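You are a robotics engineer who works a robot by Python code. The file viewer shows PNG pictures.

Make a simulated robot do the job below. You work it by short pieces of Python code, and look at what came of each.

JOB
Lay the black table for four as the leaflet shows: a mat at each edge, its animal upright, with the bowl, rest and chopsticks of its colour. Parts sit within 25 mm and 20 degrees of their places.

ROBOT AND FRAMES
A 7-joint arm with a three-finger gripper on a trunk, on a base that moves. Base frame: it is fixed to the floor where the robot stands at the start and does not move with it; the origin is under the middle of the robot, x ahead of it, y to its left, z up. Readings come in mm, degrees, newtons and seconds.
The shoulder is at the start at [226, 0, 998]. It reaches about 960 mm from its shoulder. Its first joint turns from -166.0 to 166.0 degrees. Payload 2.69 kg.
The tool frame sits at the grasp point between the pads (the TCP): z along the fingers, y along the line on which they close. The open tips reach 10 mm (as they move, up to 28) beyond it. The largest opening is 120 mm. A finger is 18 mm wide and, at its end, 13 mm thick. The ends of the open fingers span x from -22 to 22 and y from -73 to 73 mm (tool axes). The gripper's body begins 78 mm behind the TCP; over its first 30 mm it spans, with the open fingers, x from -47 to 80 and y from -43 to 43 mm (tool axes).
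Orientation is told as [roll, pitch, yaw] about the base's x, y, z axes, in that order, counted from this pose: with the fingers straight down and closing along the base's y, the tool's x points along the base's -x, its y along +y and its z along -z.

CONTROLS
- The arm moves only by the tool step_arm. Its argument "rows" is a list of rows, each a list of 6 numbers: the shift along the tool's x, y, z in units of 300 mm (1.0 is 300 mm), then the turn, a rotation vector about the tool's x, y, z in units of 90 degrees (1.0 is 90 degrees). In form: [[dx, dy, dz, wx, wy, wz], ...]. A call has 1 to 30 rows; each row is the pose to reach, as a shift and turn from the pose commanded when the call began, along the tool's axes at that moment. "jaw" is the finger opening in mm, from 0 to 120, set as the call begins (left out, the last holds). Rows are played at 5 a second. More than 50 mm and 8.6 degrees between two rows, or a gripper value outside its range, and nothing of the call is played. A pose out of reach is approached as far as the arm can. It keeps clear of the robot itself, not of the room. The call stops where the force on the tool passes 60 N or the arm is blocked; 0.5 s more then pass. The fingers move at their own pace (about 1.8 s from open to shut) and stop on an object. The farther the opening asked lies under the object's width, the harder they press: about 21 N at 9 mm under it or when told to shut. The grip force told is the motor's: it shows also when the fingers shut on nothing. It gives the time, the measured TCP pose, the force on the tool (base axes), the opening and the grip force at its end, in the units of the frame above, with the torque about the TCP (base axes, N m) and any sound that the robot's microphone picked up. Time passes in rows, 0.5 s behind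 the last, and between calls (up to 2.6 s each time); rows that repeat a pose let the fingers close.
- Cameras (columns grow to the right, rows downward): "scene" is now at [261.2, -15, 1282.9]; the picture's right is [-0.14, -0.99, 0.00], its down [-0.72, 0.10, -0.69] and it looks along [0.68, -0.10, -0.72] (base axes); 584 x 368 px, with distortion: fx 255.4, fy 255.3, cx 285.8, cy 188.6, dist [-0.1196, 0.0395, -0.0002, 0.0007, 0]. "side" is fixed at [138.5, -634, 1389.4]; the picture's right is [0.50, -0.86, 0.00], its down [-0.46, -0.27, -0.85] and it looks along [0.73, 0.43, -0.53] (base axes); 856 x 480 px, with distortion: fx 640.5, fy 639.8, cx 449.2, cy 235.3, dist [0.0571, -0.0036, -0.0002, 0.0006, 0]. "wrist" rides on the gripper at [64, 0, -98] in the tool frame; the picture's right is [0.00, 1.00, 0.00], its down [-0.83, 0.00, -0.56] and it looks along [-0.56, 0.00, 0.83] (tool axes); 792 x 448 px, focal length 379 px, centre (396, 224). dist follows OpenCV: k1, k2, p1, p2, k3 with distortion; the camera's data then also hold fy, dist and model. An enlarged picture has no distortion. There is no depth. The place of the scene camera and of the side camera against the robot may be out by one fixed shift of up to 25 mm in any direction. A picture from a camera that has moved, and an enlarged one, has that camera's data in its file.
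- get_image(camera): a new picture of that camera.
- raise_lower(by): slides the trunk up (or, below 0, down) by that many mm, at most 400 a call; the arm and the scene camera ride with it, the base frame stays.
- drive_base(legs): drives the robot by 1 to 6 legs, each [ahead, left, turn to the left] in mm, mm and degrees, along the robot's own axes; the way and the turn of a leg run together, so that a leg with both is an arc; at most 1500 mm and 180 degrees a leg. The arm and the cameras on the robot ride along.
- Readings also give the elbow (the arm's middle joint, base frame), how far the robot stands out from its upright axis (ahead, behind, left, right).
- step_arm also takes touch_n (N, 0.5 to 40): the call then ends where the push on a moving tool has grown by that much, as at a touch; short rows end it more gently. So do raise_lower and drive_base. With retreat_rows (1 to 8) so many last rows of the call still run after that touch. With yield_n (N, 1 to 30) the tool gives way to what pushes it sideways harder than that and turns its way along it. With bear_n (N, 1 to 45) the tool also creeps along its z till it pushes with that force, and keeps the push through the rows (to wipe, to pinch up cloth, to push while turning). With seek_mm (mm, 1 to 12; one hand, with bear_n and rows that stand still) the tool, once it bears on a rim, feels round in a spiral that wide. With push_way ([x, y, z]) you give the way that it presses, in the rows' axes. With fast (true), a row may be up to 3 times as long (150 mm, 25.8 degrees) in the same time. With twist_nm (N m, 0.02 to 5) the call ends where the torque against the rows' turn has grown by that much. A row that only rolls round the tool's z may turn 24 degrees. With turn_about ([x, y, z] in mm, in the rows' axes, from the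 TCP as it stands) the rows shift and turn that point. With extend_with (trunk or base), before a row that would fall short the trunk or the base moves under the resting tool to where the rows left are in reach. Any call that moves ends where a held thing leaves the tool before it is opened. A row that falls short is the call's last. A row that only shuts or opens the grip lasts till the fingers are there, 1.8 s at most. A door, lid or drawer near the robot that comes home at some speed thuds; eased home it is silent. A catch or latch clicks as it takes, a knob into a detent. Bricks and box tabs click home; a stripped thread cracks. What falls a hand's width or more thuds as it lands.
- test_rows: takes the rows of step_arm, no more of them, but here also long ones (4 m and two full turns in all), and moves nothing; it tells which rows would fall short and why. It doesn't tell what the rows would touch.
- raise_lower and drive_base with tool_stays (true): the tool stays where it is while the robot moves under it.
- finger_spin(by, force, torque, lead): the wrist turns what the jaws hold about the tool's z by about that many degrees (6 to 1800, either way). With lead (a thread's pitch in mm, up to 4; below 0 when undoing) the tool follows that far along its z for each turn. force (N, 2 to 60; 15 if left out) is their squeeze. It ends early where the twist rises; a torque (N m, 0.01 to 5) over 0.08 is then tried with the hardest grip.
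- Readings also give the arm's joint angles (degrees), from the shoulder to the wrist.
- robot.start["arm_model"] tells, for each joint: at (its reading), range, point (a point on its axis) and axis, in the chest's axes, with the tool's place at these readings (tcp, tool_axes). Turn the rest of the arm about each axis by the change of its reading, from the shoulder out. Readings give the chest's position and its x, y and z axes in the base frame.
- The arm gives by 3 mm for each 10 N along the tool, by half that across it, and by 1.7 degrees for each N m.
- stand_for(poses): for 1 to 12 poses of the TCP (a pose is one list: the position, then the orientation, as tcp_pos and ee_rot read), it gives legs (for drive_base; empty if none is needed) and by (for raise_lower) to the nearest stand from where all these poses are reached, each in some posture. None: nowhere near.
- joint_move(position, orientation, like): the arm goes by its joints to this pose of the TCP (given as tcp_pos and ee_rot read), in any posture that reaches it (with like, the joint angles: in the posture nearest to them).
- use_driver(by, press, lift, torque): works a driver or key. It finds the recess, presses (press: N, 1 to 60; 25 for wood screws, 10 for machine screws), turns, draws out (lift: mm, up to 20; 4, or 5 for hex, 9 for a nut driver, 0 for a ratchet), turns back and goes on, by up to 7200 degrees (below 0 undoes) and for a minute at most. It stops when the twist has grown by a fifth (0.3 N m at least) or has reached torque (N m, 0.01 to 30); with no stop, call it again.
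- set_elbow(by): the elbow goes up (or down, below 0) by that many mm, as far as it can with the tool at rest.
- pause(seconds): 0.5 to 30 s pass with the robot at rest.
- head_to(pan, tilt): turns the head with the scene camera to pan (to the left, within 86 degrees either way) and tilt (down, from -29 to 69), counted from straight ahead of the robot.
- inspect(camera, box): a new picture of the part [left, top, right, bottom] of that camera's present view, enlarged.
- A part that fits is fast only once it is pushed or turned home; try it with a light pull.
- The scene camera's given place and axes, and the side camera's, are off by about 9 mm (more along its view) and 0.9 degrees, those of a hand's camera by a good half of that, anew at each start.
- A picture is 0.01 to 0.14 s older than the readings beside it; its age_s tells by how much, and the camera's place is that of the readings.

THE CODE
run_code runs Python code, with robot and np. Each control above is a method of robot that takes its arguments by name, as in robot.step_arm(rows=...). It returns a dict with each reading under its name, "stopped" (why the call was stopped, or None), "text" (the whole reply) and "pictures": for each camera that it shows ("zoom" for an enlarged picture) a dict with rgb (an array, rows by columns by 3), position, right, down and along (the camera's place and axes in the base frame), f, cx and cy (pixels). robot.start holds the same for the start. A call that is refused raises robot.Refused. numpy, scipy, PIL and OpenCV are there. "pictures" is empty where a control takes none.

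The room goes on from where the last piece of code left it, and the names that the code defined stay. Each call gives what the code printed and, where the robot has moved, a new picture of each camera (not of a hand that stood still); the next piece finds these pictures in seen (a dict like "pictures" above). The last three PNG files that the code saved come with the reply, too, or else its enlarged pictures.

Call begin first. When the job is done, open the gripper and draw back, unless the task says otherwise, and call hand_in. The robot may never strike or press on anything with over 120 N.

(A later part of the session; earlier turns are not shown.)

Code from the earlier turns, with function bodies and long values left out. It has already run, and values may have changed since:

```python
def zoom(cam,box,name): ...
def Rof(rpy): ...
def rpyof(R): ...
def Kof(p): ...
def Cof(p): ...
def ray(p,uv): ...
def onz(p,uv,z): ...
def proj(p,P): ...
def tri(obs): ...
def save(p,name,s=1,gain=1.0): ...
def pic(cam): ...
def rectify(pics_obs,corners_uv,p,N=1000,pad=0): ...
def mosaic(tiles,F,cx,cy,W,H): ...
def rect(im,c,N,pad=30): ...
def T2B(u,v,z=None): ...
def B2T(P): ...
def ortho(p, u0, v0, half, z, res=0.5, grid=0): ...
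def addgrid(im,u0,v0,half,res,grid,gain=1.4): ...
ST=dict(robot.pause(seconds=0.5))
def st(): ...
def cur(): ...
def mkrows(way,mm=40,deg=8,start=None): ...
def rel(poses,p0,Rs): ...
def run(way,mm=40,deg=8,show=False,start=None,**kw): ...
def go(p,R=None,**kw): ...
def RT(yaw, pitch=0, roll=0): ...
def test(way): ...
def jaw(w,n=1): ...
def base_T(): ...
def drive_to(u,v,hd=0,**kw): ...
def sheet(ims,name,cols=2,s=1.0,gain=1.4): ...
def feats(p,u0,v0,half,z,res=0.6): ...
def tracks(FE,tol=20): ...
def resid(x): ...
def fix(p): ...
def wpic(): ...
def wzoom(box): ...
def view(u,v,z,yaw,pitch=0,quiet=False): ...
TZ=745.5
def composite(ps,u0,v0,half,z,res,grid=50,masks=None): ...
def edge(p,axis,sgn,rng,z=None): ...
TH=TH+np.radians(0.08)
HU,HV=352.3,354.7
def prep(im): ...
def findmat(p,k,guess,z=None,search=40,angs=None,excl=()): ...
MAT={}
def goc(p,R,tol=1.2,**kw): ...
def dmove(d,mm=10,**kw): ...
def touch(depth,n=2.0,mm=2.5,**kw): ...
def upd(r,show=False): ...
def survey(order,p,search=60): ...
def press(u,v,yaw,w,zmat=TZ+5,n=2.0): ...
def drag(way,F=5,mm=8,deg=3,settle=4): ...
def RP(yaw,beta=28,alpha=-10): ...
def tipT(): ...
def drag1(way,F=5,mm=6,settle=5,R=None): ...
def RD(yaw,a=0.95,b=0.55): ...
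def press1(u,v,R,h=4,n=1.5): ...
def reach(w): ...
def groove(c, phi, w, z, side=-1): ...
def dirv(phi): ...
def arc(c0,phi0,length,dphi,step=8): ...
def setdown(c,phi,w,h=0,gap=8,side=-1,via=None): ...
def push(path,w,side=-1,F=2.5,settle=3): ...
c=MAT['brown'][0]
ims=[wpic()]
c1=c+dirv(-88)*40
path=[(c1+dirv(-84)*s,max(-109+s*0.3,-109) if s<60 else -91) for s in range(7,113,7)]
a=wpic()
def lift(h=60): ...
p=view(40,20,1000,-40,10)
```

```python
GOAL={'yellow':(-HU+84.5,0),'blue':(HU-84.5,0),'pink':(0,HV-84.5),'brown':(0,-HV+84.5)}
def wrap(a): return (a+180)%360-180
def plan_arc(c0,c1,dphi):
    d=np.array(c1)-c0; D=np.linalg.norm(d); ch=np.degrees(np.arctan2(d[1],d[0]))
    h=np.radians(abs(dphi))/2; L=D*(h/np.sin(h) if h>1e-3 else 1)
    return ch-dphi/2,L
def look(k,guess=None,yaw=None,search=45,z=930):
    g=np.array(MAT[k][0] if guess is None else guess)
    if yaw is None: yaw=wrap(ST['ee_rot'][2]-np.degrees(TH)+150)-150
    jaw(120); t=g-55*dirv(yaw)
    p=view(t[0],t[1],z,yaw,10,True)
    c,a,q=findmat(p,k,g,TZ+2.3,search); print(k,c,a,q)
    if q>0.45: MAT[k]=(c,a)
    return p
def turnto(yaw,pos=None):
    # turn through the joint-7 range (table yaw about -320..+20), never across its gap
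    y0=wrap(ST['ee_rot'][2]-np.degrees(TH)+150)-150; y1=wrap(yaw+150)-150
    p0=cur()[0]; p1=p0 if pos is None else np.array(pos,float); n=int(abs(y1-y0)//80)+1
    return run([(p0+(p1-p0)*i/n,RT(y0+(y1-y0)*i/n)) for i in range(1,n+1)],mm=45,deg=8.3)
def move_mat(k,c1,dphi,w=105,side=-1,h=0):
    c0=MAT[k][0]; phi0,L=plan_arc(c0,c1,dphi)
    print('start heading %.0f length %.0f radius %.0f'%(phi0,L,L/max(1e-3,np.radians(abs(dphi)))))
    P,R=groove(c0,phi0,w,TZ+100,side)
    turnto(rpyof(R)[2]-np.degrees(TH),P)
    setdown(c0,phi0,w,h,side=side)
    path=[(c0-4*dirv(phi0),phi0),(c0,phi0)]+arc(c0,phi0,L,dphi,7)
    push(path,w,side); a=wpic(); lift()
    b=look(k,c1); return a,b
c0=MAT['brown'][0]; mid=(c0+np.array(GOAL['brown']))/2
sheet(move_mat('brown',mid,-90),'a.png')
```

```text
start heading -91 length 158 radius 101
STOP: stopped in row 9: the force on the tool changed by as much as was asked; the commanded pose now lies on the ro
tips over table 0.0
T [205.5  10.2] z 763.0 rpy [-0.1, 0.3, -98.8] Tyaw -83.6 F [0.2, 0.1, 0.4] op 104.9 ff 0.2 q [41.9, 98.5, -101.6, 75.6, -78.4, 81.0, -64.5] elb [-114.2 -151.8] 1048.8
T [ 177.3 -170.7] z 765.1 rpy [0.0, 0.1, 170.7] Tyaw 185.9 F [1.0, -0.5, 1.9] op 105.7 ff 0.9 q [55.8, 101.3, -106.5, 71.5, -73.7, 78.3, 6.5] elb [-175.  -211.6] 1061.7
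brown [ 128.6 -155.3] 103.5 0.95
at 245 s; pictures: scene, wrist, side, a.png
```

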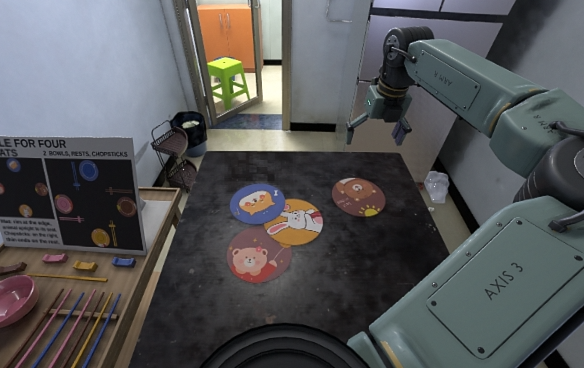

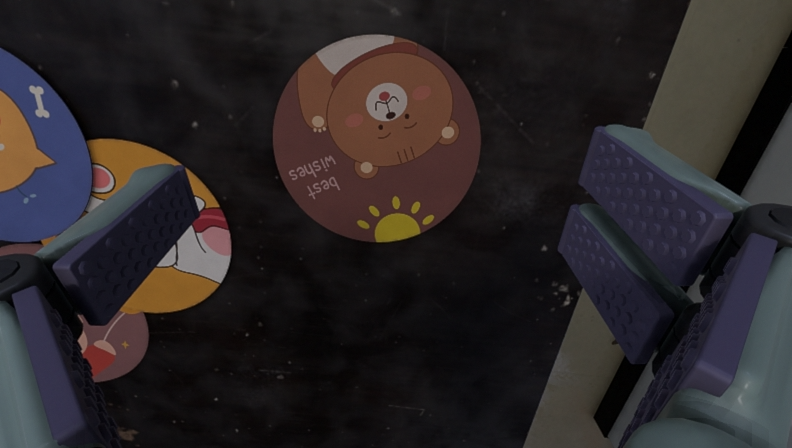

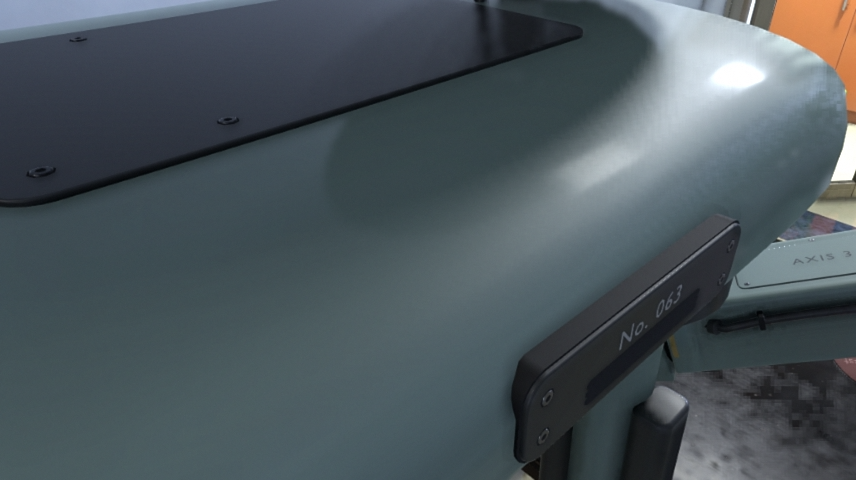

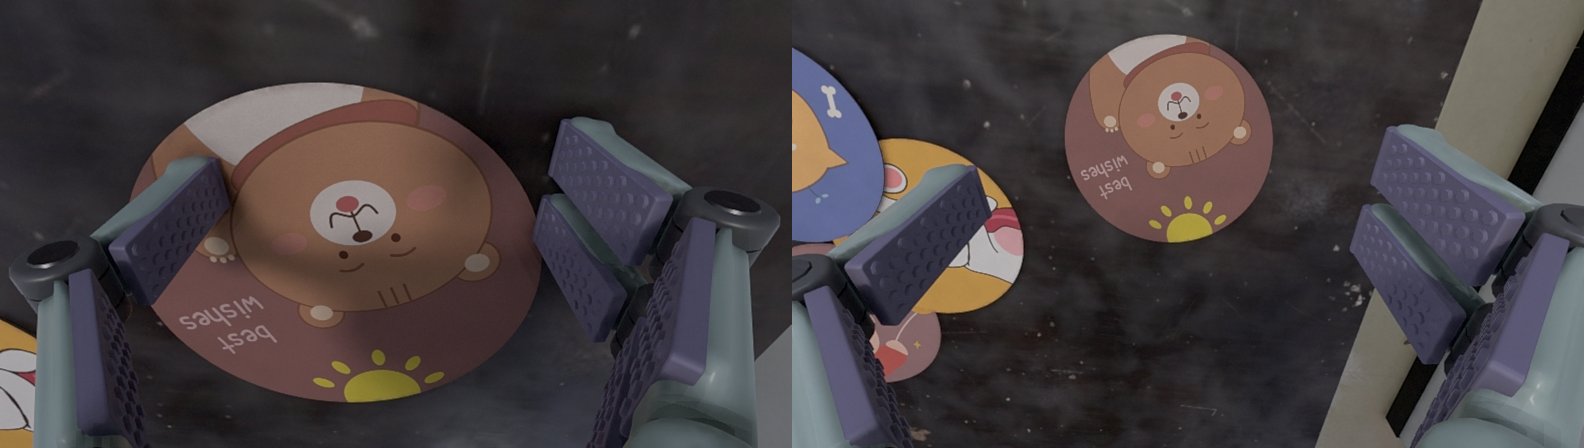

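```python
def move_mat(k,c1,dphi,w=85,side=-1,h=0,F=5,chunk=7,end_look=True):
    c0,a0=MAT[k]; phi0,L=plan_arc(c0,c1,dphi)
    print('start heading %.0f length %.0f radius %.0f'%(phi0,L,L/max(1e-3,np.radians(abs(dphi)))))
    P,R=groove(c0,phi0,w,TZ+100,side)
    turnto(rpyof(R)[2]-np.degrees(TH),P)
    setdown(c0,phi0,w,h,side=side)
    path=[(c0-4*dirv(phi0),phi0),(c0,phi0)]+arc(c0,phi0,L,dphi,6)
    upd(robot.step_arm(rows=[[0]*6]*5,bear_n=F))
    for i in range(0,len(path),chunk):
        seg=path[i:i+chunk]; z=ST['tcp_pos'][2]
        r=run([groove(c,ph,w,z,side) for c,ph in seg],mm=14,deg=6,bear_n=F)
        a=wpic(); ea=a0+seg[-1][1]-phi0
        c,an,q=findmat(a,k,seg[-1][0],TZ+2.3,25,angs=np.arange(ea-40,ea+41,4))
        err=c-seg[-1][0]
        print('  at',c,'err',err,'lag %.1f'%wrap(an-ea),'q',q,'z %.1f'%(ST['tcp_pos'][2]-TZ),ST['force'],ST['opening'])
        if r['stopped'] or (q>0.4 and np.linalg.norm(err)>11): break
    lift()
    b=look(k,c if q>0.4 else seg[-1][0]) if end_look else a
    return a,b
sheet(move_mat('brown',GOAL['brown'],-MAT['brown'][1]),'a.png')
```

```text
start heading -86 length 198 radius 110
STOP: stopped in row 7: the force on the tool changed by as much as was asked; the commanded pose now lies on the ro
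tips over table -0.0
T [119.9 -62.7] z 769.1 rpy [0.1, 0.0, -92.8] Tyaw -77.6 F [0.2, 0.4, 0.4] op 84.6 ff 0.0 q [60.7, 96.4, -95.3, 95.0, -84.1, 84.1, -68.7] elb [-195.9 -233.5] 1036.2
  at [ 127.5 -183.3] err [1. 1.] lag 3.0 q 0.9 z 23.5 [0.1, 3.4, 4.0] 85.6
  at [ 110.6 -215.8] err [-0.5  6. ] lag 3.5 q 0.85 z 23.5 [0.1, 1.7, 4.6] 85.8
  at [  88.  -241.7] err [5.  9.5] lag 6.0 q 0.82 z 25.0 [1.1, 2.5, 4.3] 85.6
  at [  57.3 -268.4] err [11.  0.] lag -4.5 q 0.28 z 25.2 [2.5, 0.0, 4.7] 85.6
  at [  -2.2 -271.1] err [-8.  0.] lag -27.5 q 0.2 z 24.8 [2.1, 0.3, 4.7] 85.6
  at [   5.  -275.2] err [ 5. -5.] lag -18.0 q 0.18 z 24.6 [1.6, 1.1, 3.9] 85.6
brown [  45.  -271.2] 12.5 0.21
at 268 s; pictures: scene, wrist, side, a.png
```

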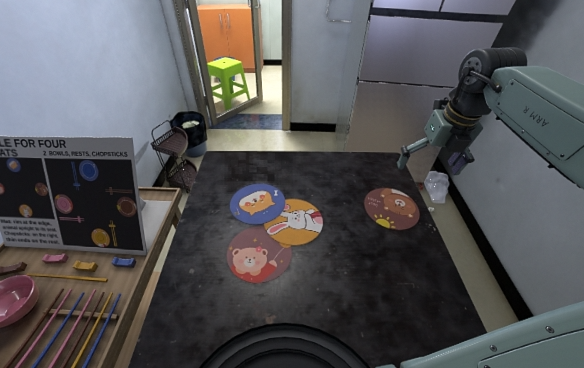

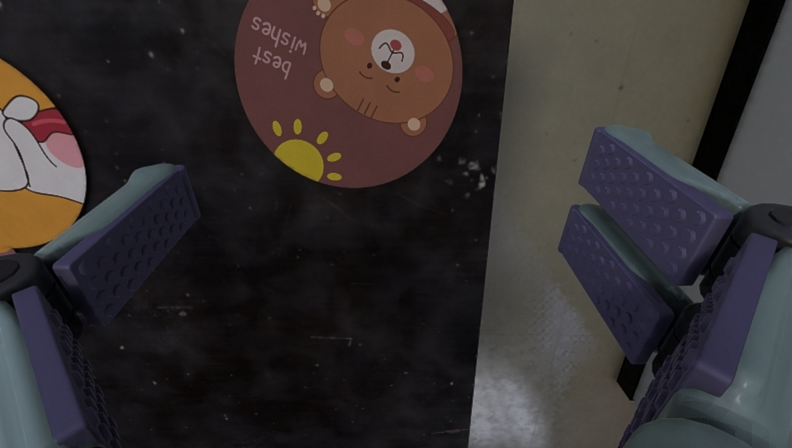

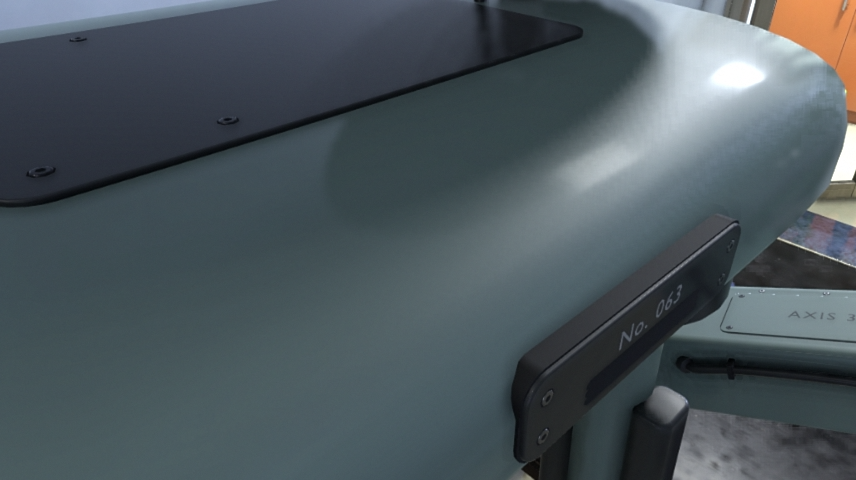

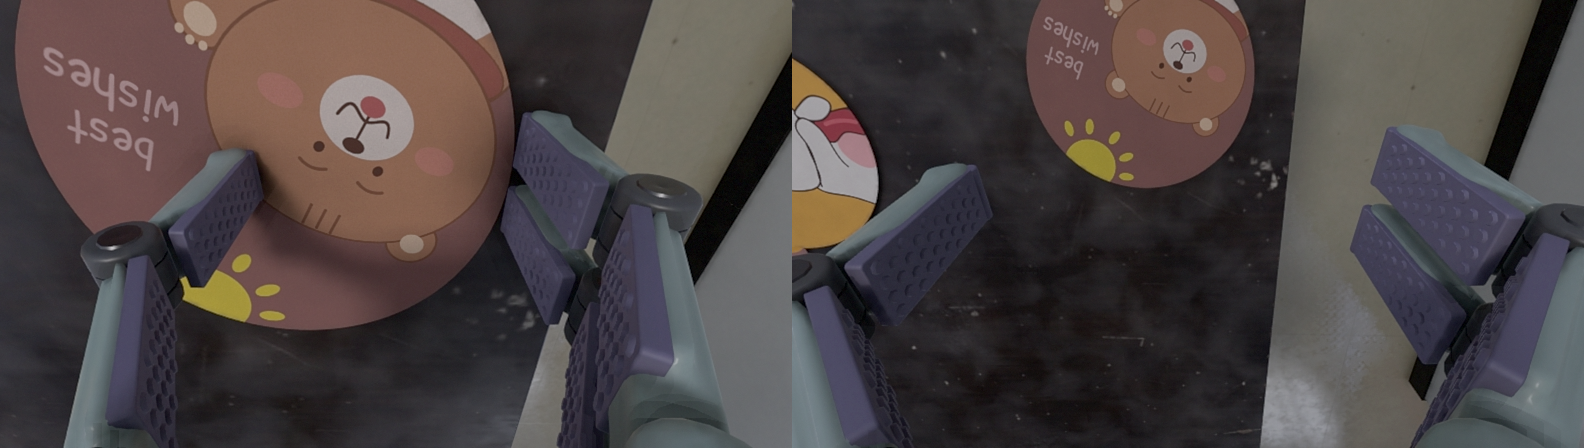

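```python
look('brown',(80,-245))
def move_mat(k,c1,dphi,w=50,side=-1,h=0,F=4,chunk=6,end_look=True,step=5):
    c0,a0=MAT[k]; phi0,L=plan_arc(c0,c1,dphi)
    print('start heading %.0f length %.0f radius %.0f'%(phi0,L,L/max(1e-3,np.radians(abs(dphi)))))
    P,R=groove(c0,phi0,w,TZ+100,side)
    turnto(rpyof(R)[2]-np.degrees(TH),P)
    setdown(c0,phi0,w,h,side=side)
    path=[(c0-4*dirv(phi0),phi0),(c0,phi0)]+arc(c0,phi0,L,dphi,step)
    upd(robot.step_arm(rows=[[0]*6]*5,bear_n=F)); c=c0
    for i in range(0,len(path),chunk):
        seg=path[i:i+chunk]; z=ST['tcp_pos'][2]
        r=run([groove(cc,ph,w,z,side) for cc,ph in seg],mm=14,deg=6,bear_n=F)
        a=wpic(); ea=a0+seg[-1][1]-phi0
        cn,an,q=findmat(a,k,seg[-1][0],TZ+2.0,40,angs=np.arange(ea-40,ea+41,4))
        err=cn-seg[-1][0]; Rt=cur()[1]; f=Rt.T@ST['force']; t=Rt.T@ST['torque']
        print('  at',cn,'err',err,'lag %.1f'%wrap(an-ea),'q',q,'z %.1f'%(ST['tcp_pos'][2]-TZ),ST['ee_rot'][:2],'f',f,'t',t*1000)
        c=cn if q>0.4 else seg[-1][0]
        if r['stopped'] or np.linalg.norm(err)>11: break
    lift()
    b=look(k,c) if end_look else a
    return a,b
sheet(move_mat('brown',(-20,-160),-MAT['brown'][1]*0.55),'a.png')
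```

```text
brown [  83.5 -245. ] 49.5 0.94
start heading 154 length 135 radius 285
STOP: stopped in row 8: the force on the tool changed by as much as was asked; the commanded pose now lies on the ro
tips over table 0.9
T [ 173.4 -284.8] z 774.1 rpy [-0.3, 0.0, 153.5] Tyaw 168.7 F [0.0, 0.3, 0.2] op 49.5 ff 0.2 q [57.3, 96.2, -100.7, 53.4, -78.2, 85.3, 6.3] elb [-179.3 -223.9] 1033.8
  at [  68.9 -237. ] err [ 2.5 -1. ] lag -1.0 q 0.73 z 28.8 [-0.2, 0.2] f [ 2.  -0.6 -4.8] t [-47.6 -41.7 -30. ]
  at [  41.  -219.9] err [-1.   0.5] lag -1.0 q 0.7 z 28.4 [0.0, -0.3] f [ 3.6  0.8 -5.1] t [55.1 58.8 -0.3]
  at [  20.8 -199.9] err [1.5 2.5] lag -2.0 q 0.72 z 29.5 [-0.1, 0.1] f [ 2.   0.1 -5.1] t [155.3   8.4  20.3]
  at [  18.6 -199.2] err [ 20. -17.] lag 3.0 q 0.72 z 30.8 [0.3, -0.1] f [ 1.3  0.2 -3.5] t [165.   40.9  -0.1]
brown [  19.6 -200.2] 31.0 0.94
at 288 s; pictures: scene, wrist, side, a.png
```

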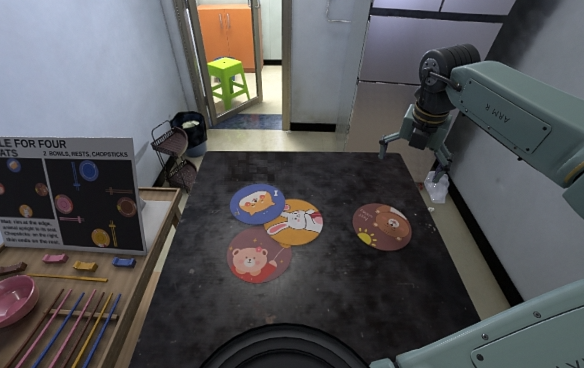

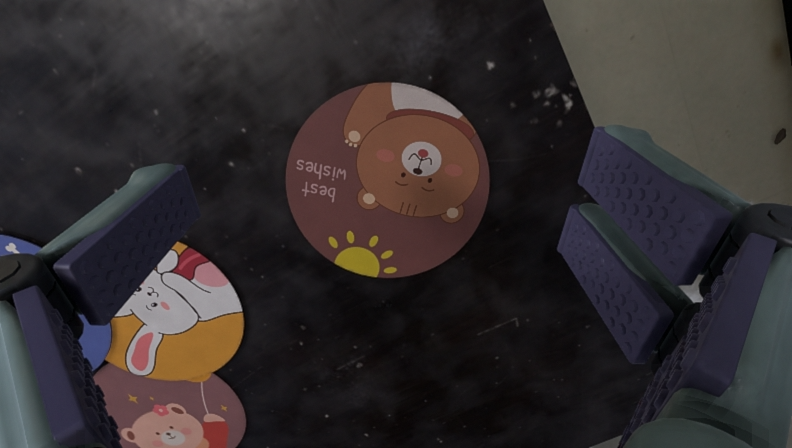

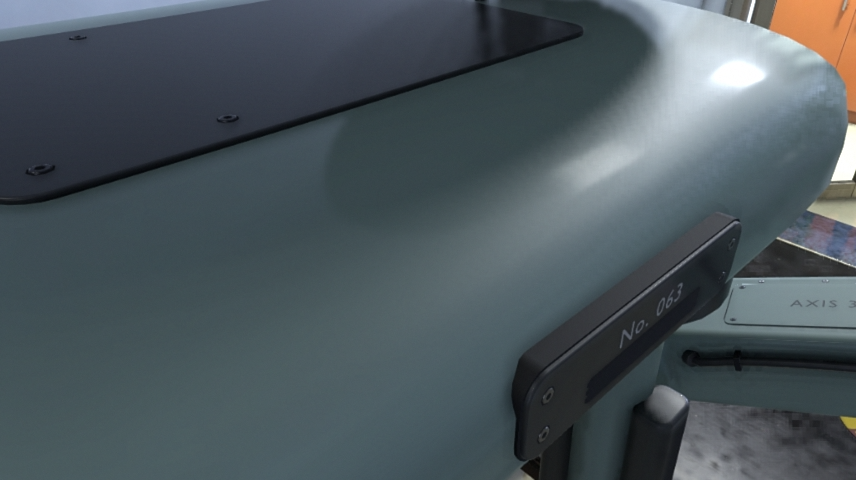

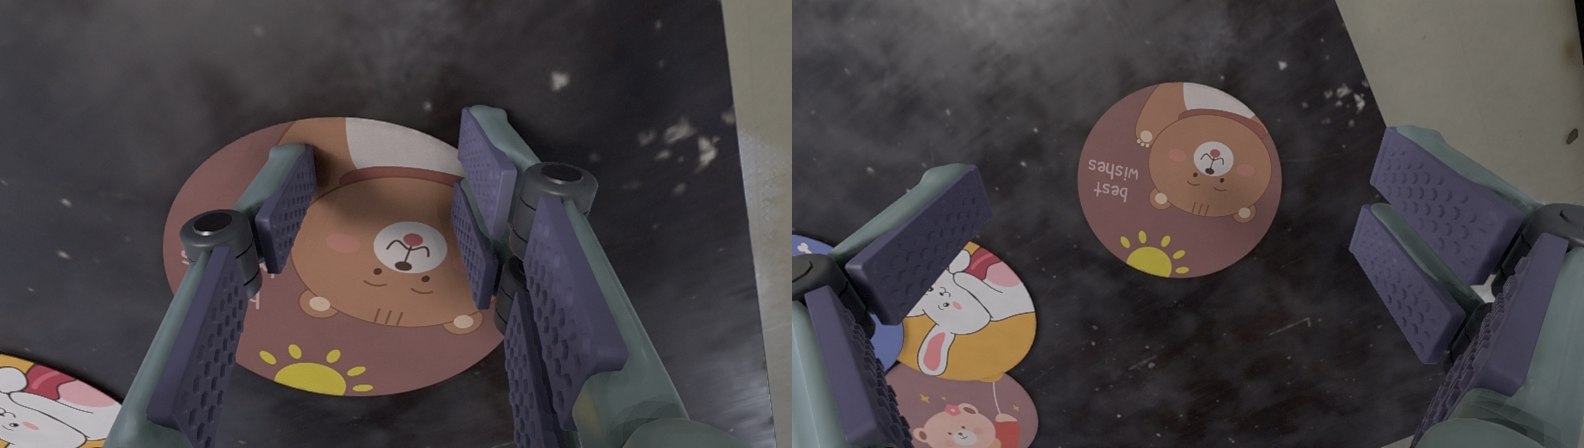

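```python
def move_mat(k,c1,dphi,w=50,side=-1,h=0,F=7,chunk=7,end_look=True,step=5,verbose=True):
    c0,a0=MAT[k]; phi0,L=plan_arc(c0,c1,dphi)
    print('start heading %.0f length %.0f radius %.0f'%(phi0,L,L/max(1e-3,np.radians(abs(dphi)))))
    P,R=groove(c0,phi0,w,TZ+100,side)
    turnto(rpyof(R)[2]-np.degrees(TH),P)
    setdown(c0,phi0,w,h,side=side)
    path=[(c0-4*dirv(phi0),phi0),(c0,phi0)]+arc(c0,phi0,L,dphi,step)
    z=ST['tcp_pos'][2]; last=groove(c0-8*dirv(phi0),phi0,w,z,side)
    def load():
        nonlocal last,z
        for _ in range(3):
            f=ST['force'][2]
            if abs(f-F)<2: break
            z-=np.clip((F-f)*0.28,-1.5,2); nxt=(np.r_[last[0][:2],z],last[1])
            run([nxt,nxt],start=last); last=nxt
    c=c0
    for i in range(0,len(path),chunk):
        load()
        seg=path[i:i+chunk]; way=[groove(cc,ph,w,z,side) for cc,ph in seg]
        r=run(way,mm=14,deg=6,start=last); last=way[-1]
        a=wpic(); ea=a0+seg[-1][1]-phi0
        cn,an,q=findmat(a,k,seg[-1][0],TZ+2.0,40,angs=np.arange(ea-40,ea+41,4))
        err=cn-seg[-1][0]; Rt=cur()[1]; f=Rt.T@ST['force']; t=Rt.T@ST['torque']
        if verbose: print('  at',cn,'err',err,'lag %.1f'%wrap(an-ea),'q',q,'z %.1f'%(ST['tcp_pos'][2]-TZ),ST['ee_rot'][:2],'f',f,'t',t*1000)
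        c=cn if q>0.4 else seg[-1][0]
        if r['stopped'] or np.linalg.norm(err)>12: break
    lift()
    b=look(k,c) if end_look else a
    return a,b
sheet(move_mat('brown',GOAL['brown'],-MAT['brown'][1]),'a.png')
```

```text
start heading -90 length 74 radius 136
STOP: stopped in row 6: the force on the tool changed by as much as was asked; the commanded pose now lies on the ro
tips over table 0.9
T [  16.1 -101.9] z 774.1 rpy [-0.1, 0.1, -90.7] Tyaw -75.5 F [-0.2, -0.5, -0.2] op 49.6 ff 0.0 q [78.3, 91.6, -89.9, 114.0, -88.4, 89.5, -68.7] elb [-295.3 -285.2] 1013.8
  at [  19.3 -225.1] err [ 2.  -0.5] lag 2.0 q 0.7 z 28.4 [0.0, 0.1] f [ 0.8  0.9 -1.9] t [  0.   0. -20.]
  at [   8.4 -256.2] err [1.5 1. ] lag 6.0 q 0.69 z 29.0 [0.0, 0.3] f [ 4.6 -1.8 -8.4] t [132.9  69.3  30.7]
  at [   4.  -268.2] err [4. 2.] lag 7.5 q 0.69 z 27.5 [0.2, 0.4] f [ 3.9 -0.  -8.1] t [ 45.5 -40.2  30.2]
brown [   2.5 -269.2] 8.5 0.93
at 306 s; pictures: scene, wrist, side, a.png
```

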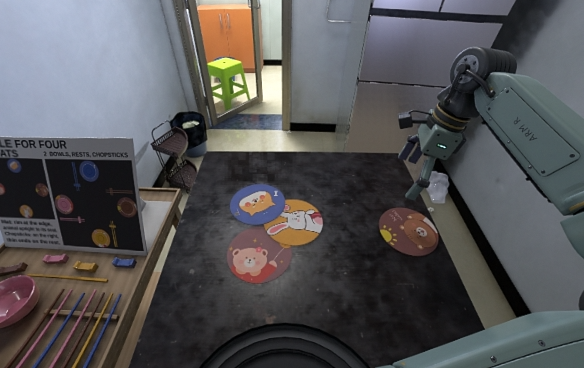

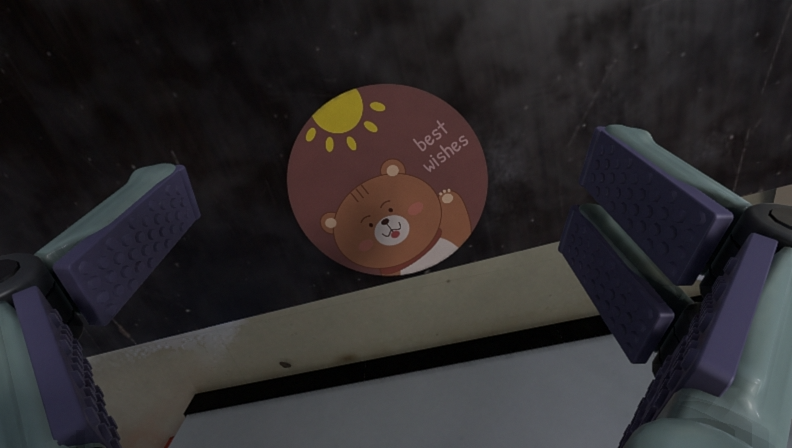

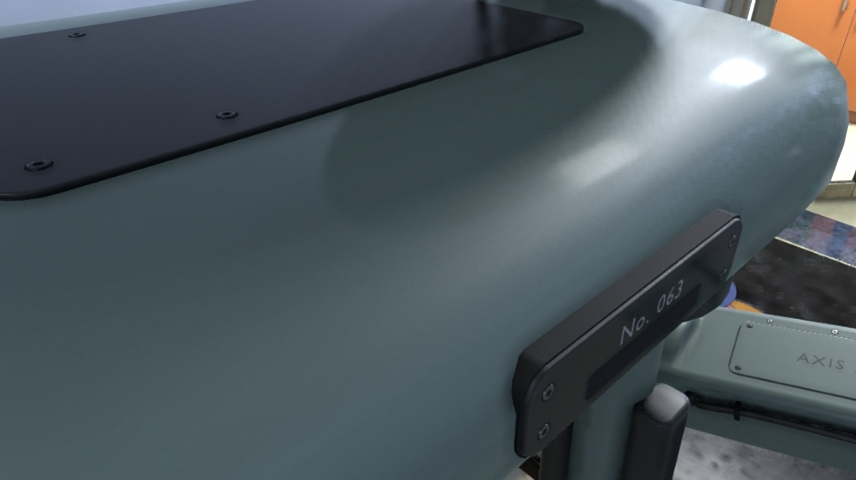

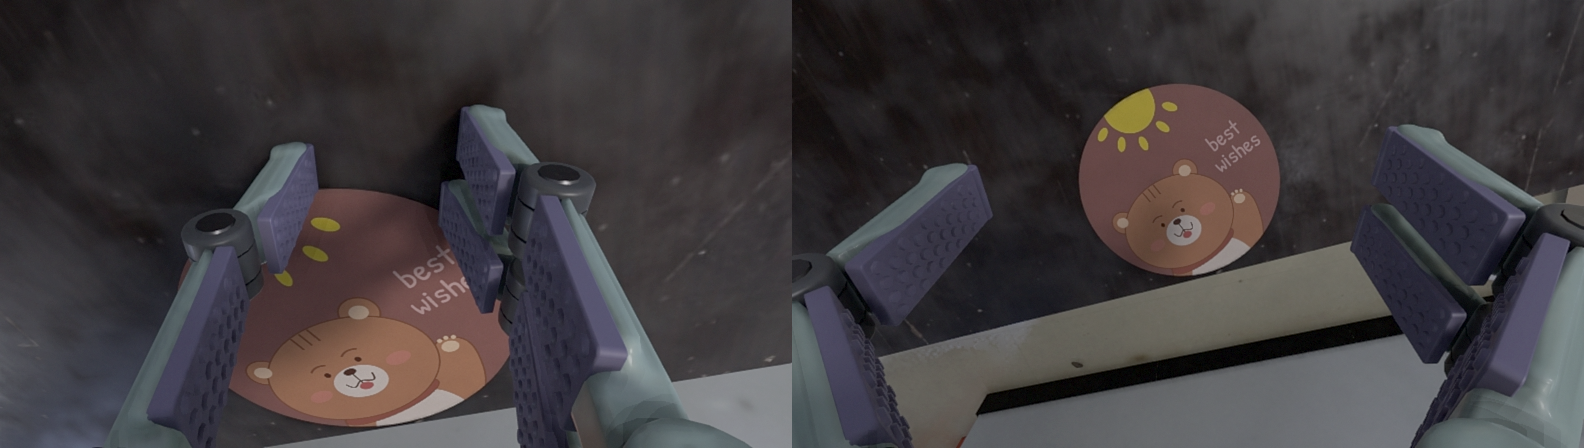

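```python
move_mat('brown',(-35,-240),-8)
sheet(move_mat('brown',GOAL['brown'],-5-MAT['brown'][1]),'a.png')
```

```text
start heading 146 length 48 radius 341
STOP: stopped in row 7: the force on the tool changed by as much as was asked; the commanded pose now lies on the ro
tips over table -0.6
T [  88.2 -320. ] z 772.6 rpy [0.1, 0.1, 145.3] Tyaw 160.5 F [-0.2, 0.2, 0.5] op 49.8 ff 0.0 q [73.8, 94.9, -95.9, 72.4, -83.6, 85.9, 17.7] elb [-270.9 -274.7] 1029.3
  at [ -14.3 -257.8] err [ 2.5 -2.5] lag 0.0 q 0.61 z 27.9 [0.0, 0.2] f [ 3.3 -0.8 -7.1] t [-132.8   41.8  -10.5]
  at [ -33. -242.] err [ 2. -2.] lag 2.5 q 0.64 z 28.4 [0.0, 0.2] f [ 3.8  0.2 -7.5] t [-97.2 -33.1 -80.3]
brown [ -35.  -241.5] 4.0 0.95
start heading -35 length 45 radius 288
STOP: stopped in row 6: the force on the tool changed by as much as was asked; the commanded pose now lies on the ro
tips over table -0.1
T [-119.1 -188.3] z 773.1 rpy [0.1, 0.1, -35.6] Tyaw -20.4 F [0.0, -0.6, 0.5] op 49.9 ff 0.0 q [105.0, 87.7, -87.5, 128.0, -90.2, 93.4, -136.6] elb [-465.7 -295.6] 987.2
  at [ -15.9 -253.7] err [1.  1.5] lag 2.0 q 0.62 z 28.6 [0.2, -0.1] f [ 1.2 -0.6 -6.5] t [-75.7 -27.6   0. ]
  at [  -9.  -260.7] err [-9.   9.5] lag 5.0 q 0.54 z 30.5 [-0.1, -0.2] f [ 4.2 -0.8 -7.1] t [ -0.6  70.6 -40.1]
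brown [ -10.5 -260.7] -0.5 0.93
at 341 s; pictures: scene, wrist, side, a.png
```

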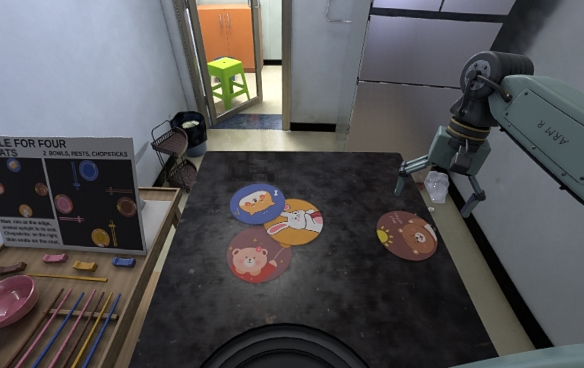

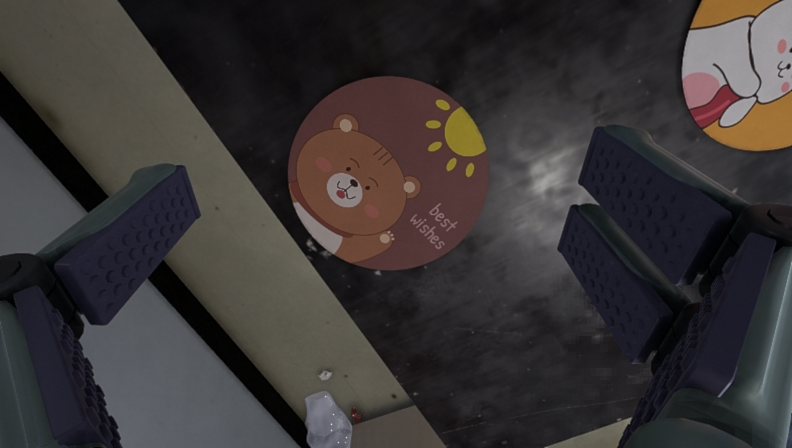

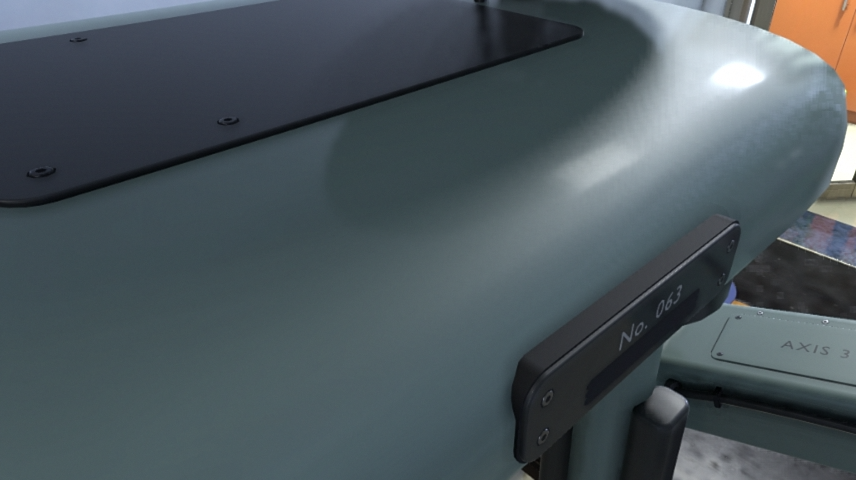

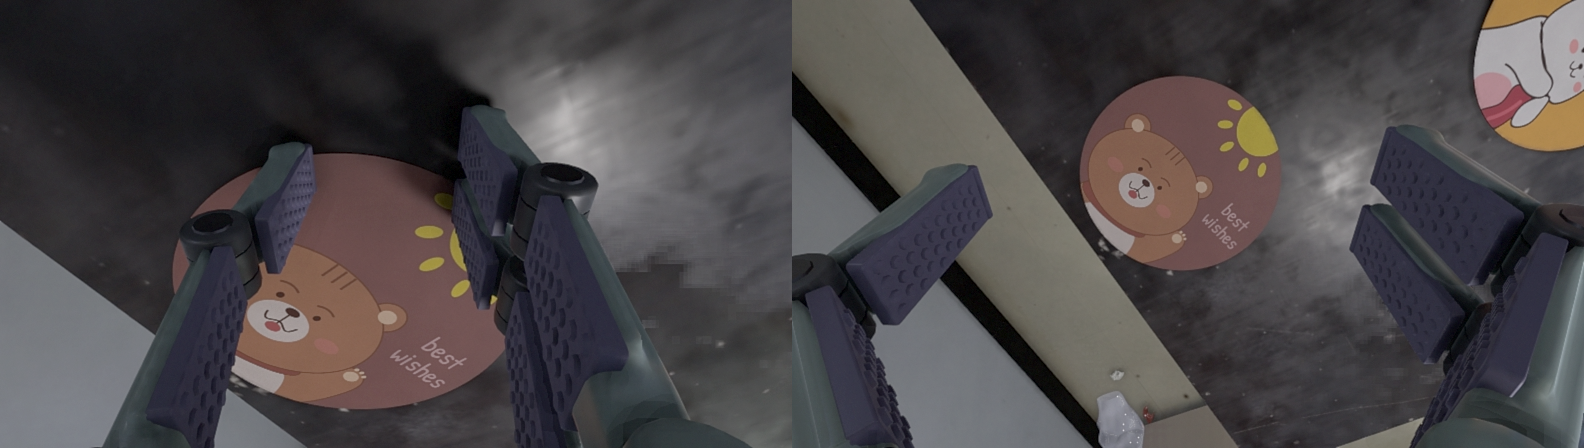

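```python
sheet(move_mat('brown',GOAL['brown'],-3,w=40,F=3.5,step=4),'a.png')
turnto(-20,T2B(-20,100,980)); p=view(-20,100,980,-20,10)
survey(['blue','yellow','pink'],p,30)
```

```text
start heading -41 length 14 radius 270
STOP: stopped in row 6: the force on the tool changed by as much as was asked; the commanded pose now lies on the ro
tips over table 1.2
T [ -91.2 -199.7] z 774.7 rpy [0.1, 0.3, -38.0] Tyaw -22.8 F [-0.1, 0.7, 1.2] op 40.0 ff 0.4 q [101.1, 94.4, -91.0, 122.3, -86.6, 86.9, -136.0] elb [-437.1 -297. ] 1027.0
  at [   0.  -270.2] err [0. 0.] lag 1.5 q 0.52 z 28.7 [-0.1, 0.2] f [ 2.9  0.7 -4.8] t [-109.3  -51.1  -60.3]
brown [   0.  -269.2] -2.0 0.93
T [-18.   99.8] z 979.7 rpy [-0.2, 10.0, -34.9] Tyaw -19.7 F [-0.1, 0.2, -1.6] op 119.5 ff 0.1 q [56.6, 111.1, -72.1, 109.2, -53.9, 100.8, -100.5] elb [-191.1 -197.9] 1140.5
blue [ 97.5 141. ] 1.0 0.83
yellow [35.  39.5] 88.0 0.84
pink [-65.  124.5] -97.5 0.65
at 357 s; pictures: scene, wrist, side, a.png
```

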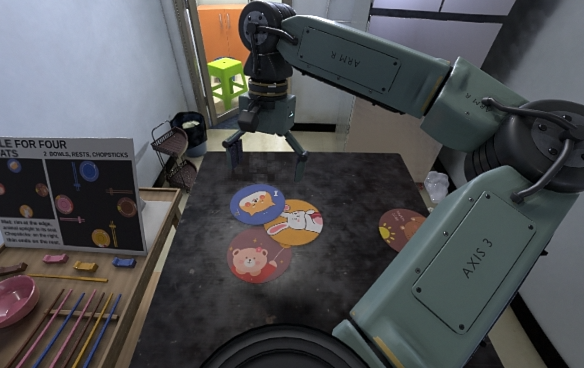

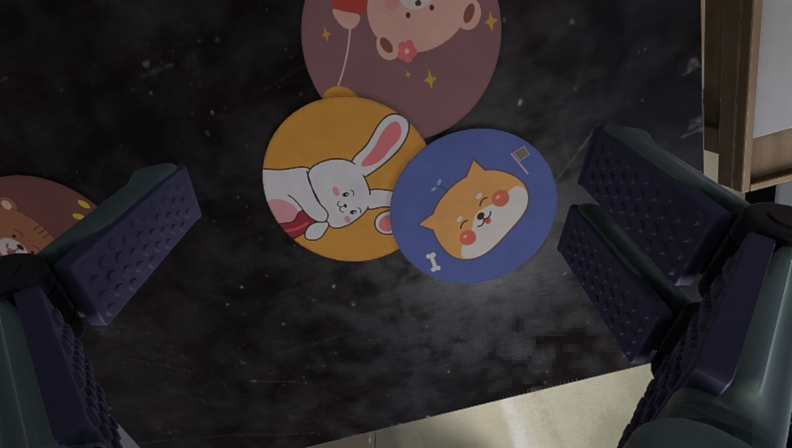

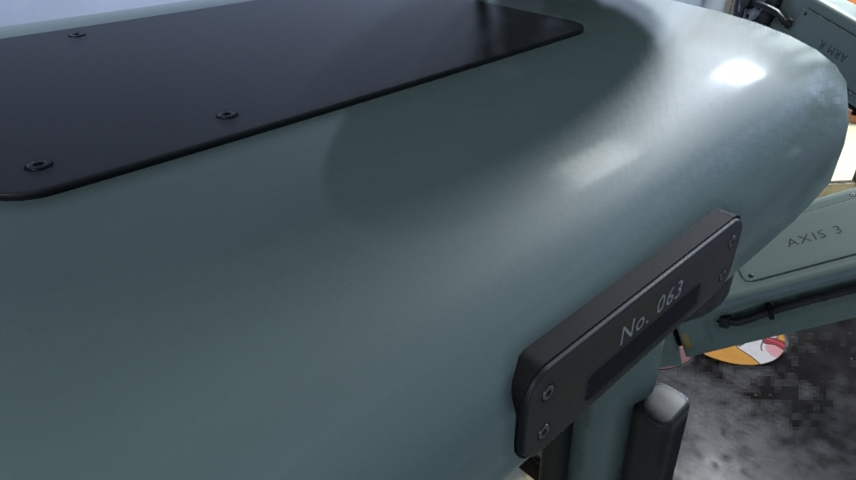

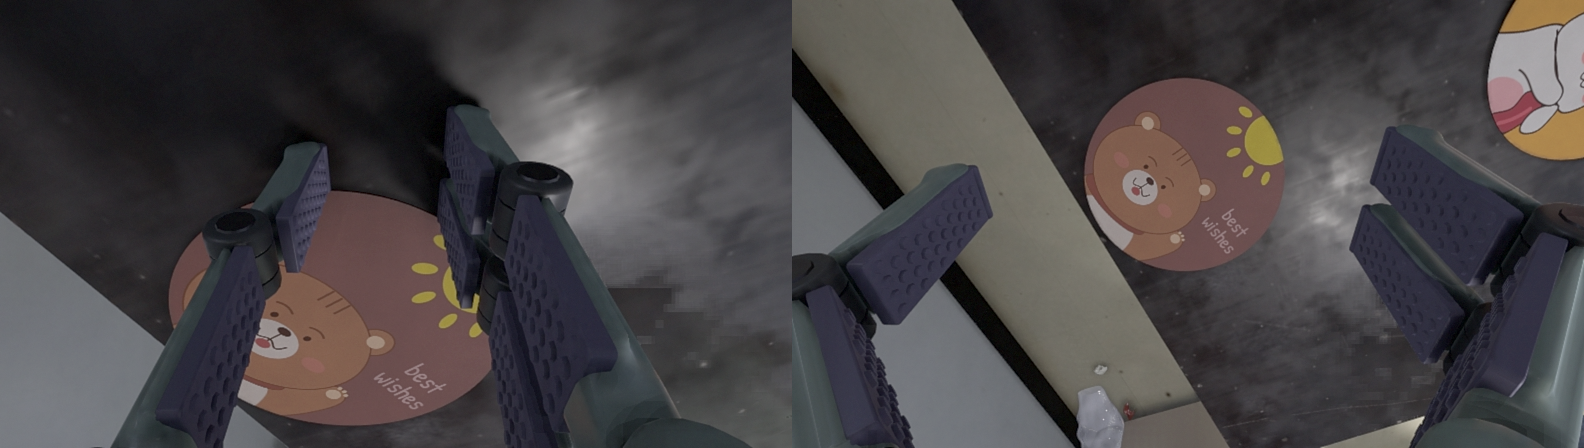

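```python
sheet(move_mat('blue',GOAL['blue'],-13,w=40,F=3.5,step=5,chunk=10),'a.png')
```

```text
start heading -33 length 222 radius 977
STOP: stopped in row 5: the force on the tool changed by as much as was asked; the commanded pose now lies on the ro
tips over table 2.9
T [ 10.4 190.4] z 776.4 rpy [-0.1, -0.5, -30.7] Tyaw -15.5 F [-0.2, 0.8, 0.2] op 39.6 ff 0.0 q [40.8, 102.2, -95.9, 117.6, -82.2, 79.3, -89.1] elb [-113.6 -142.6] 1073.7
  at [131.  118.8] err [1. 0.] lag -1.0 q 0.67 z 32.0 [-0.1, -0.2] f [0.2 0.7 0.6] t [27.8  6.1 39.9]
  at [169.9  88.8] err [ 0.5 -0.5] lag -0.5 q 0.7 z 28.4 [0.0, 0.0] f [ 2.6 -0.  -3.8] t [-6.9 41.9 60. ]
  at [206.8  57.8] err [-0.5  0. ] lag 1.0 q 0.72 z 28.1 [0.1, -0.3] f [ 1.5  0.3 -2.4] t [-14.   -1.6   0.1]
  at [244.5  29.4] err [1. 5.] lag 4.5 q 0.73 z 29.8 [0.2, -0.2] f [ 1.1 -0.4 -2. ] t [-13.4 -14.9 -30. ]
  at [264.3  12. ] err [-3.5 12. ] lag 7.0 q 0.69 z 29.8 [0.3, -0.1] f [ 3.1  0.4 -5.7] t [76.7 37.6 30.1]
blue [264.8  12. ] -5.0 0.9
at 380 s; pictures: scene, wrist, side, a.png
```

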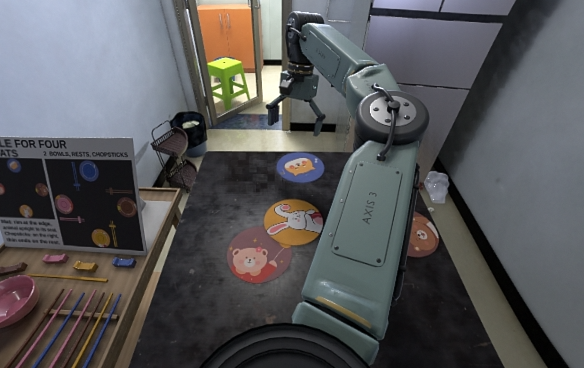

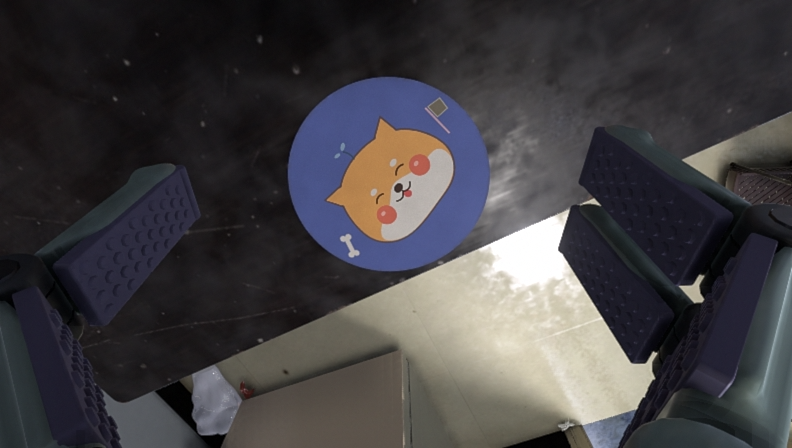

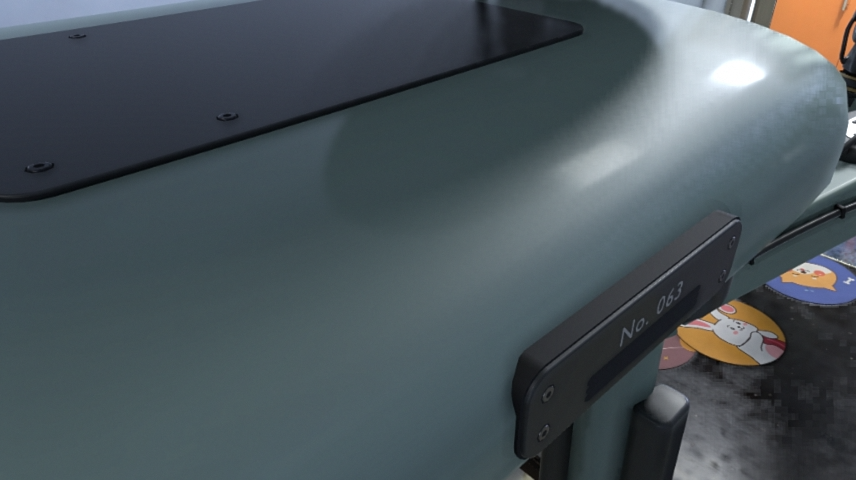

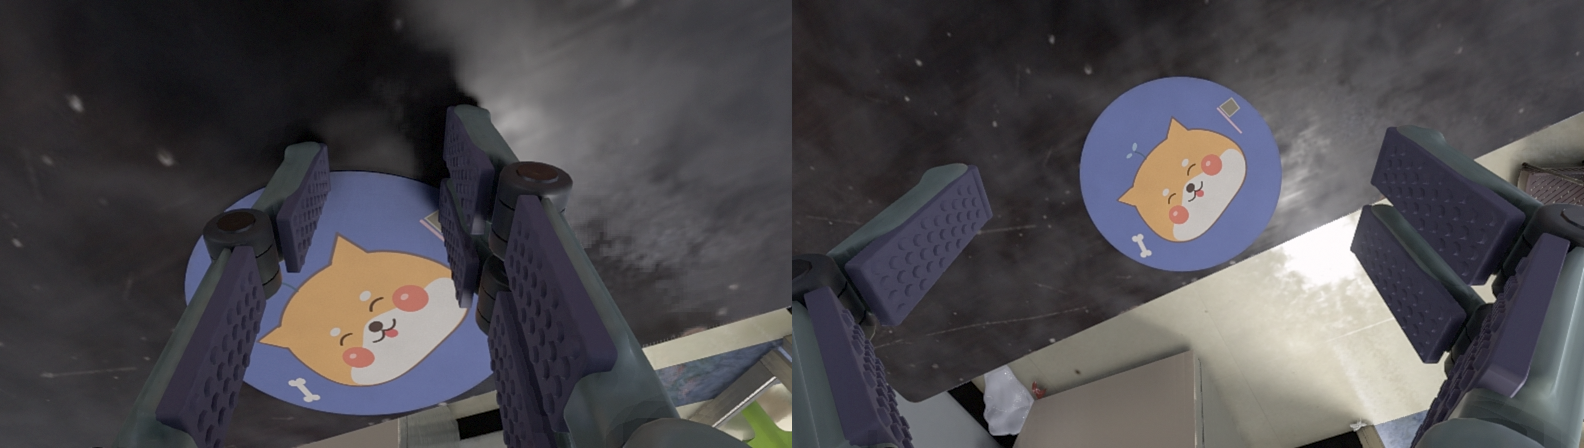

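```python
move_mat('blue',GOAL['blue'],-5,w=40,F=4,step=4,chunk=10)
print(plan_arc(MAT['yellow'][0],GOAL['yellow'],-88))
c0=MAT['yellow'][0]; phi0,L=plan_arc(c0,GOAL['yellow'],-90)
pa=arc(c0,phi0,L,-90,5); mid=pa[len(pa)//2][0]; print(mid)
sheet(move_mat('yellow',mid,-47,w=40,F=4,step=5,chunk=10),'a.png')
```

```text
start heading -73 length 12 radius 142
STOP: stopped in row 6: the force on the tool changed by as much as was asked; the commanded pose now lies on the ro
tips over table 1.7
T [232.3 109.2] z 775.2 rpy [0.0, -0.2, -70.9] Tyaw -55.7 F [0.0, 0.2, -0.7] op 39.9 ff 0.0 q [28.9, 98.0, -100.6, 67.8, -78.7, 83.3, -86.7] elb [-76.  -80.7] 1044.2
  at [268.3   6.5] err [0.5 6.5] lag 3.5 q 0.73 z 28.5 [-0.1, 0.3] f [ 2.1 -0.4 -4.8] t [65.4 27.  -9.7]
blue [268.3   4.5] -6.5 0.92
(np.float64(-128.56778309774688), np.float64(337.5815814119427))
[-113.2  -43.6]
start heading -127 length 175 radius 213
STOP: stopped in row 6: the force on the tool changed by as much as was asked; the commanded pose now lies on the ro
tips over table 0.7
T [ 91.8 121. ] z 774.2 rpy [0.0, 0.1, -124.6] Tyaw -109.4 F [-0.2, -0.1, 0.9] op 39.6 ff 0.1 q [43.6, 105.1, -101.0, 103.7, -77.6, 76.1, -13.4] elb [-127.  -153.1] 1087.4
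  at [9.5 4.6] err [ 1.5 -5.5] lag 4.5 q 0.63 z 29.8 [0.1, -0.1] f [ 3.5  0.4 -5.2] t [141.8 141.1  50. ]
  at [-33.1 -22.1] err [-0.5 -3.5] lag 4.0 q 0.67 z 29.8 [0.2, -0.1] f [-0.4  0.1 -0.1] t [0. 0. 0.]
  at [-79.4 -39.2] err [-0.5 -2. ] lag 5.5 q 0.61 z 28.6 [0.1, 0.2] f [ 3.6  0.1 -5.9] t [ 3.4 22.1 10.1]
  at [-108.2  -45.1] err [ 5.  -1.5] lag 7.5 q 0.64 z 28.5 [0.4, 0.5] f [ 4.2 -0.1 -7.6] t [ 52.  -12.7  50.4]
yellow [-113.2  -46.1] 49.0 0.92
at 413 s; pictures: scene, wrist, side, a.png
```

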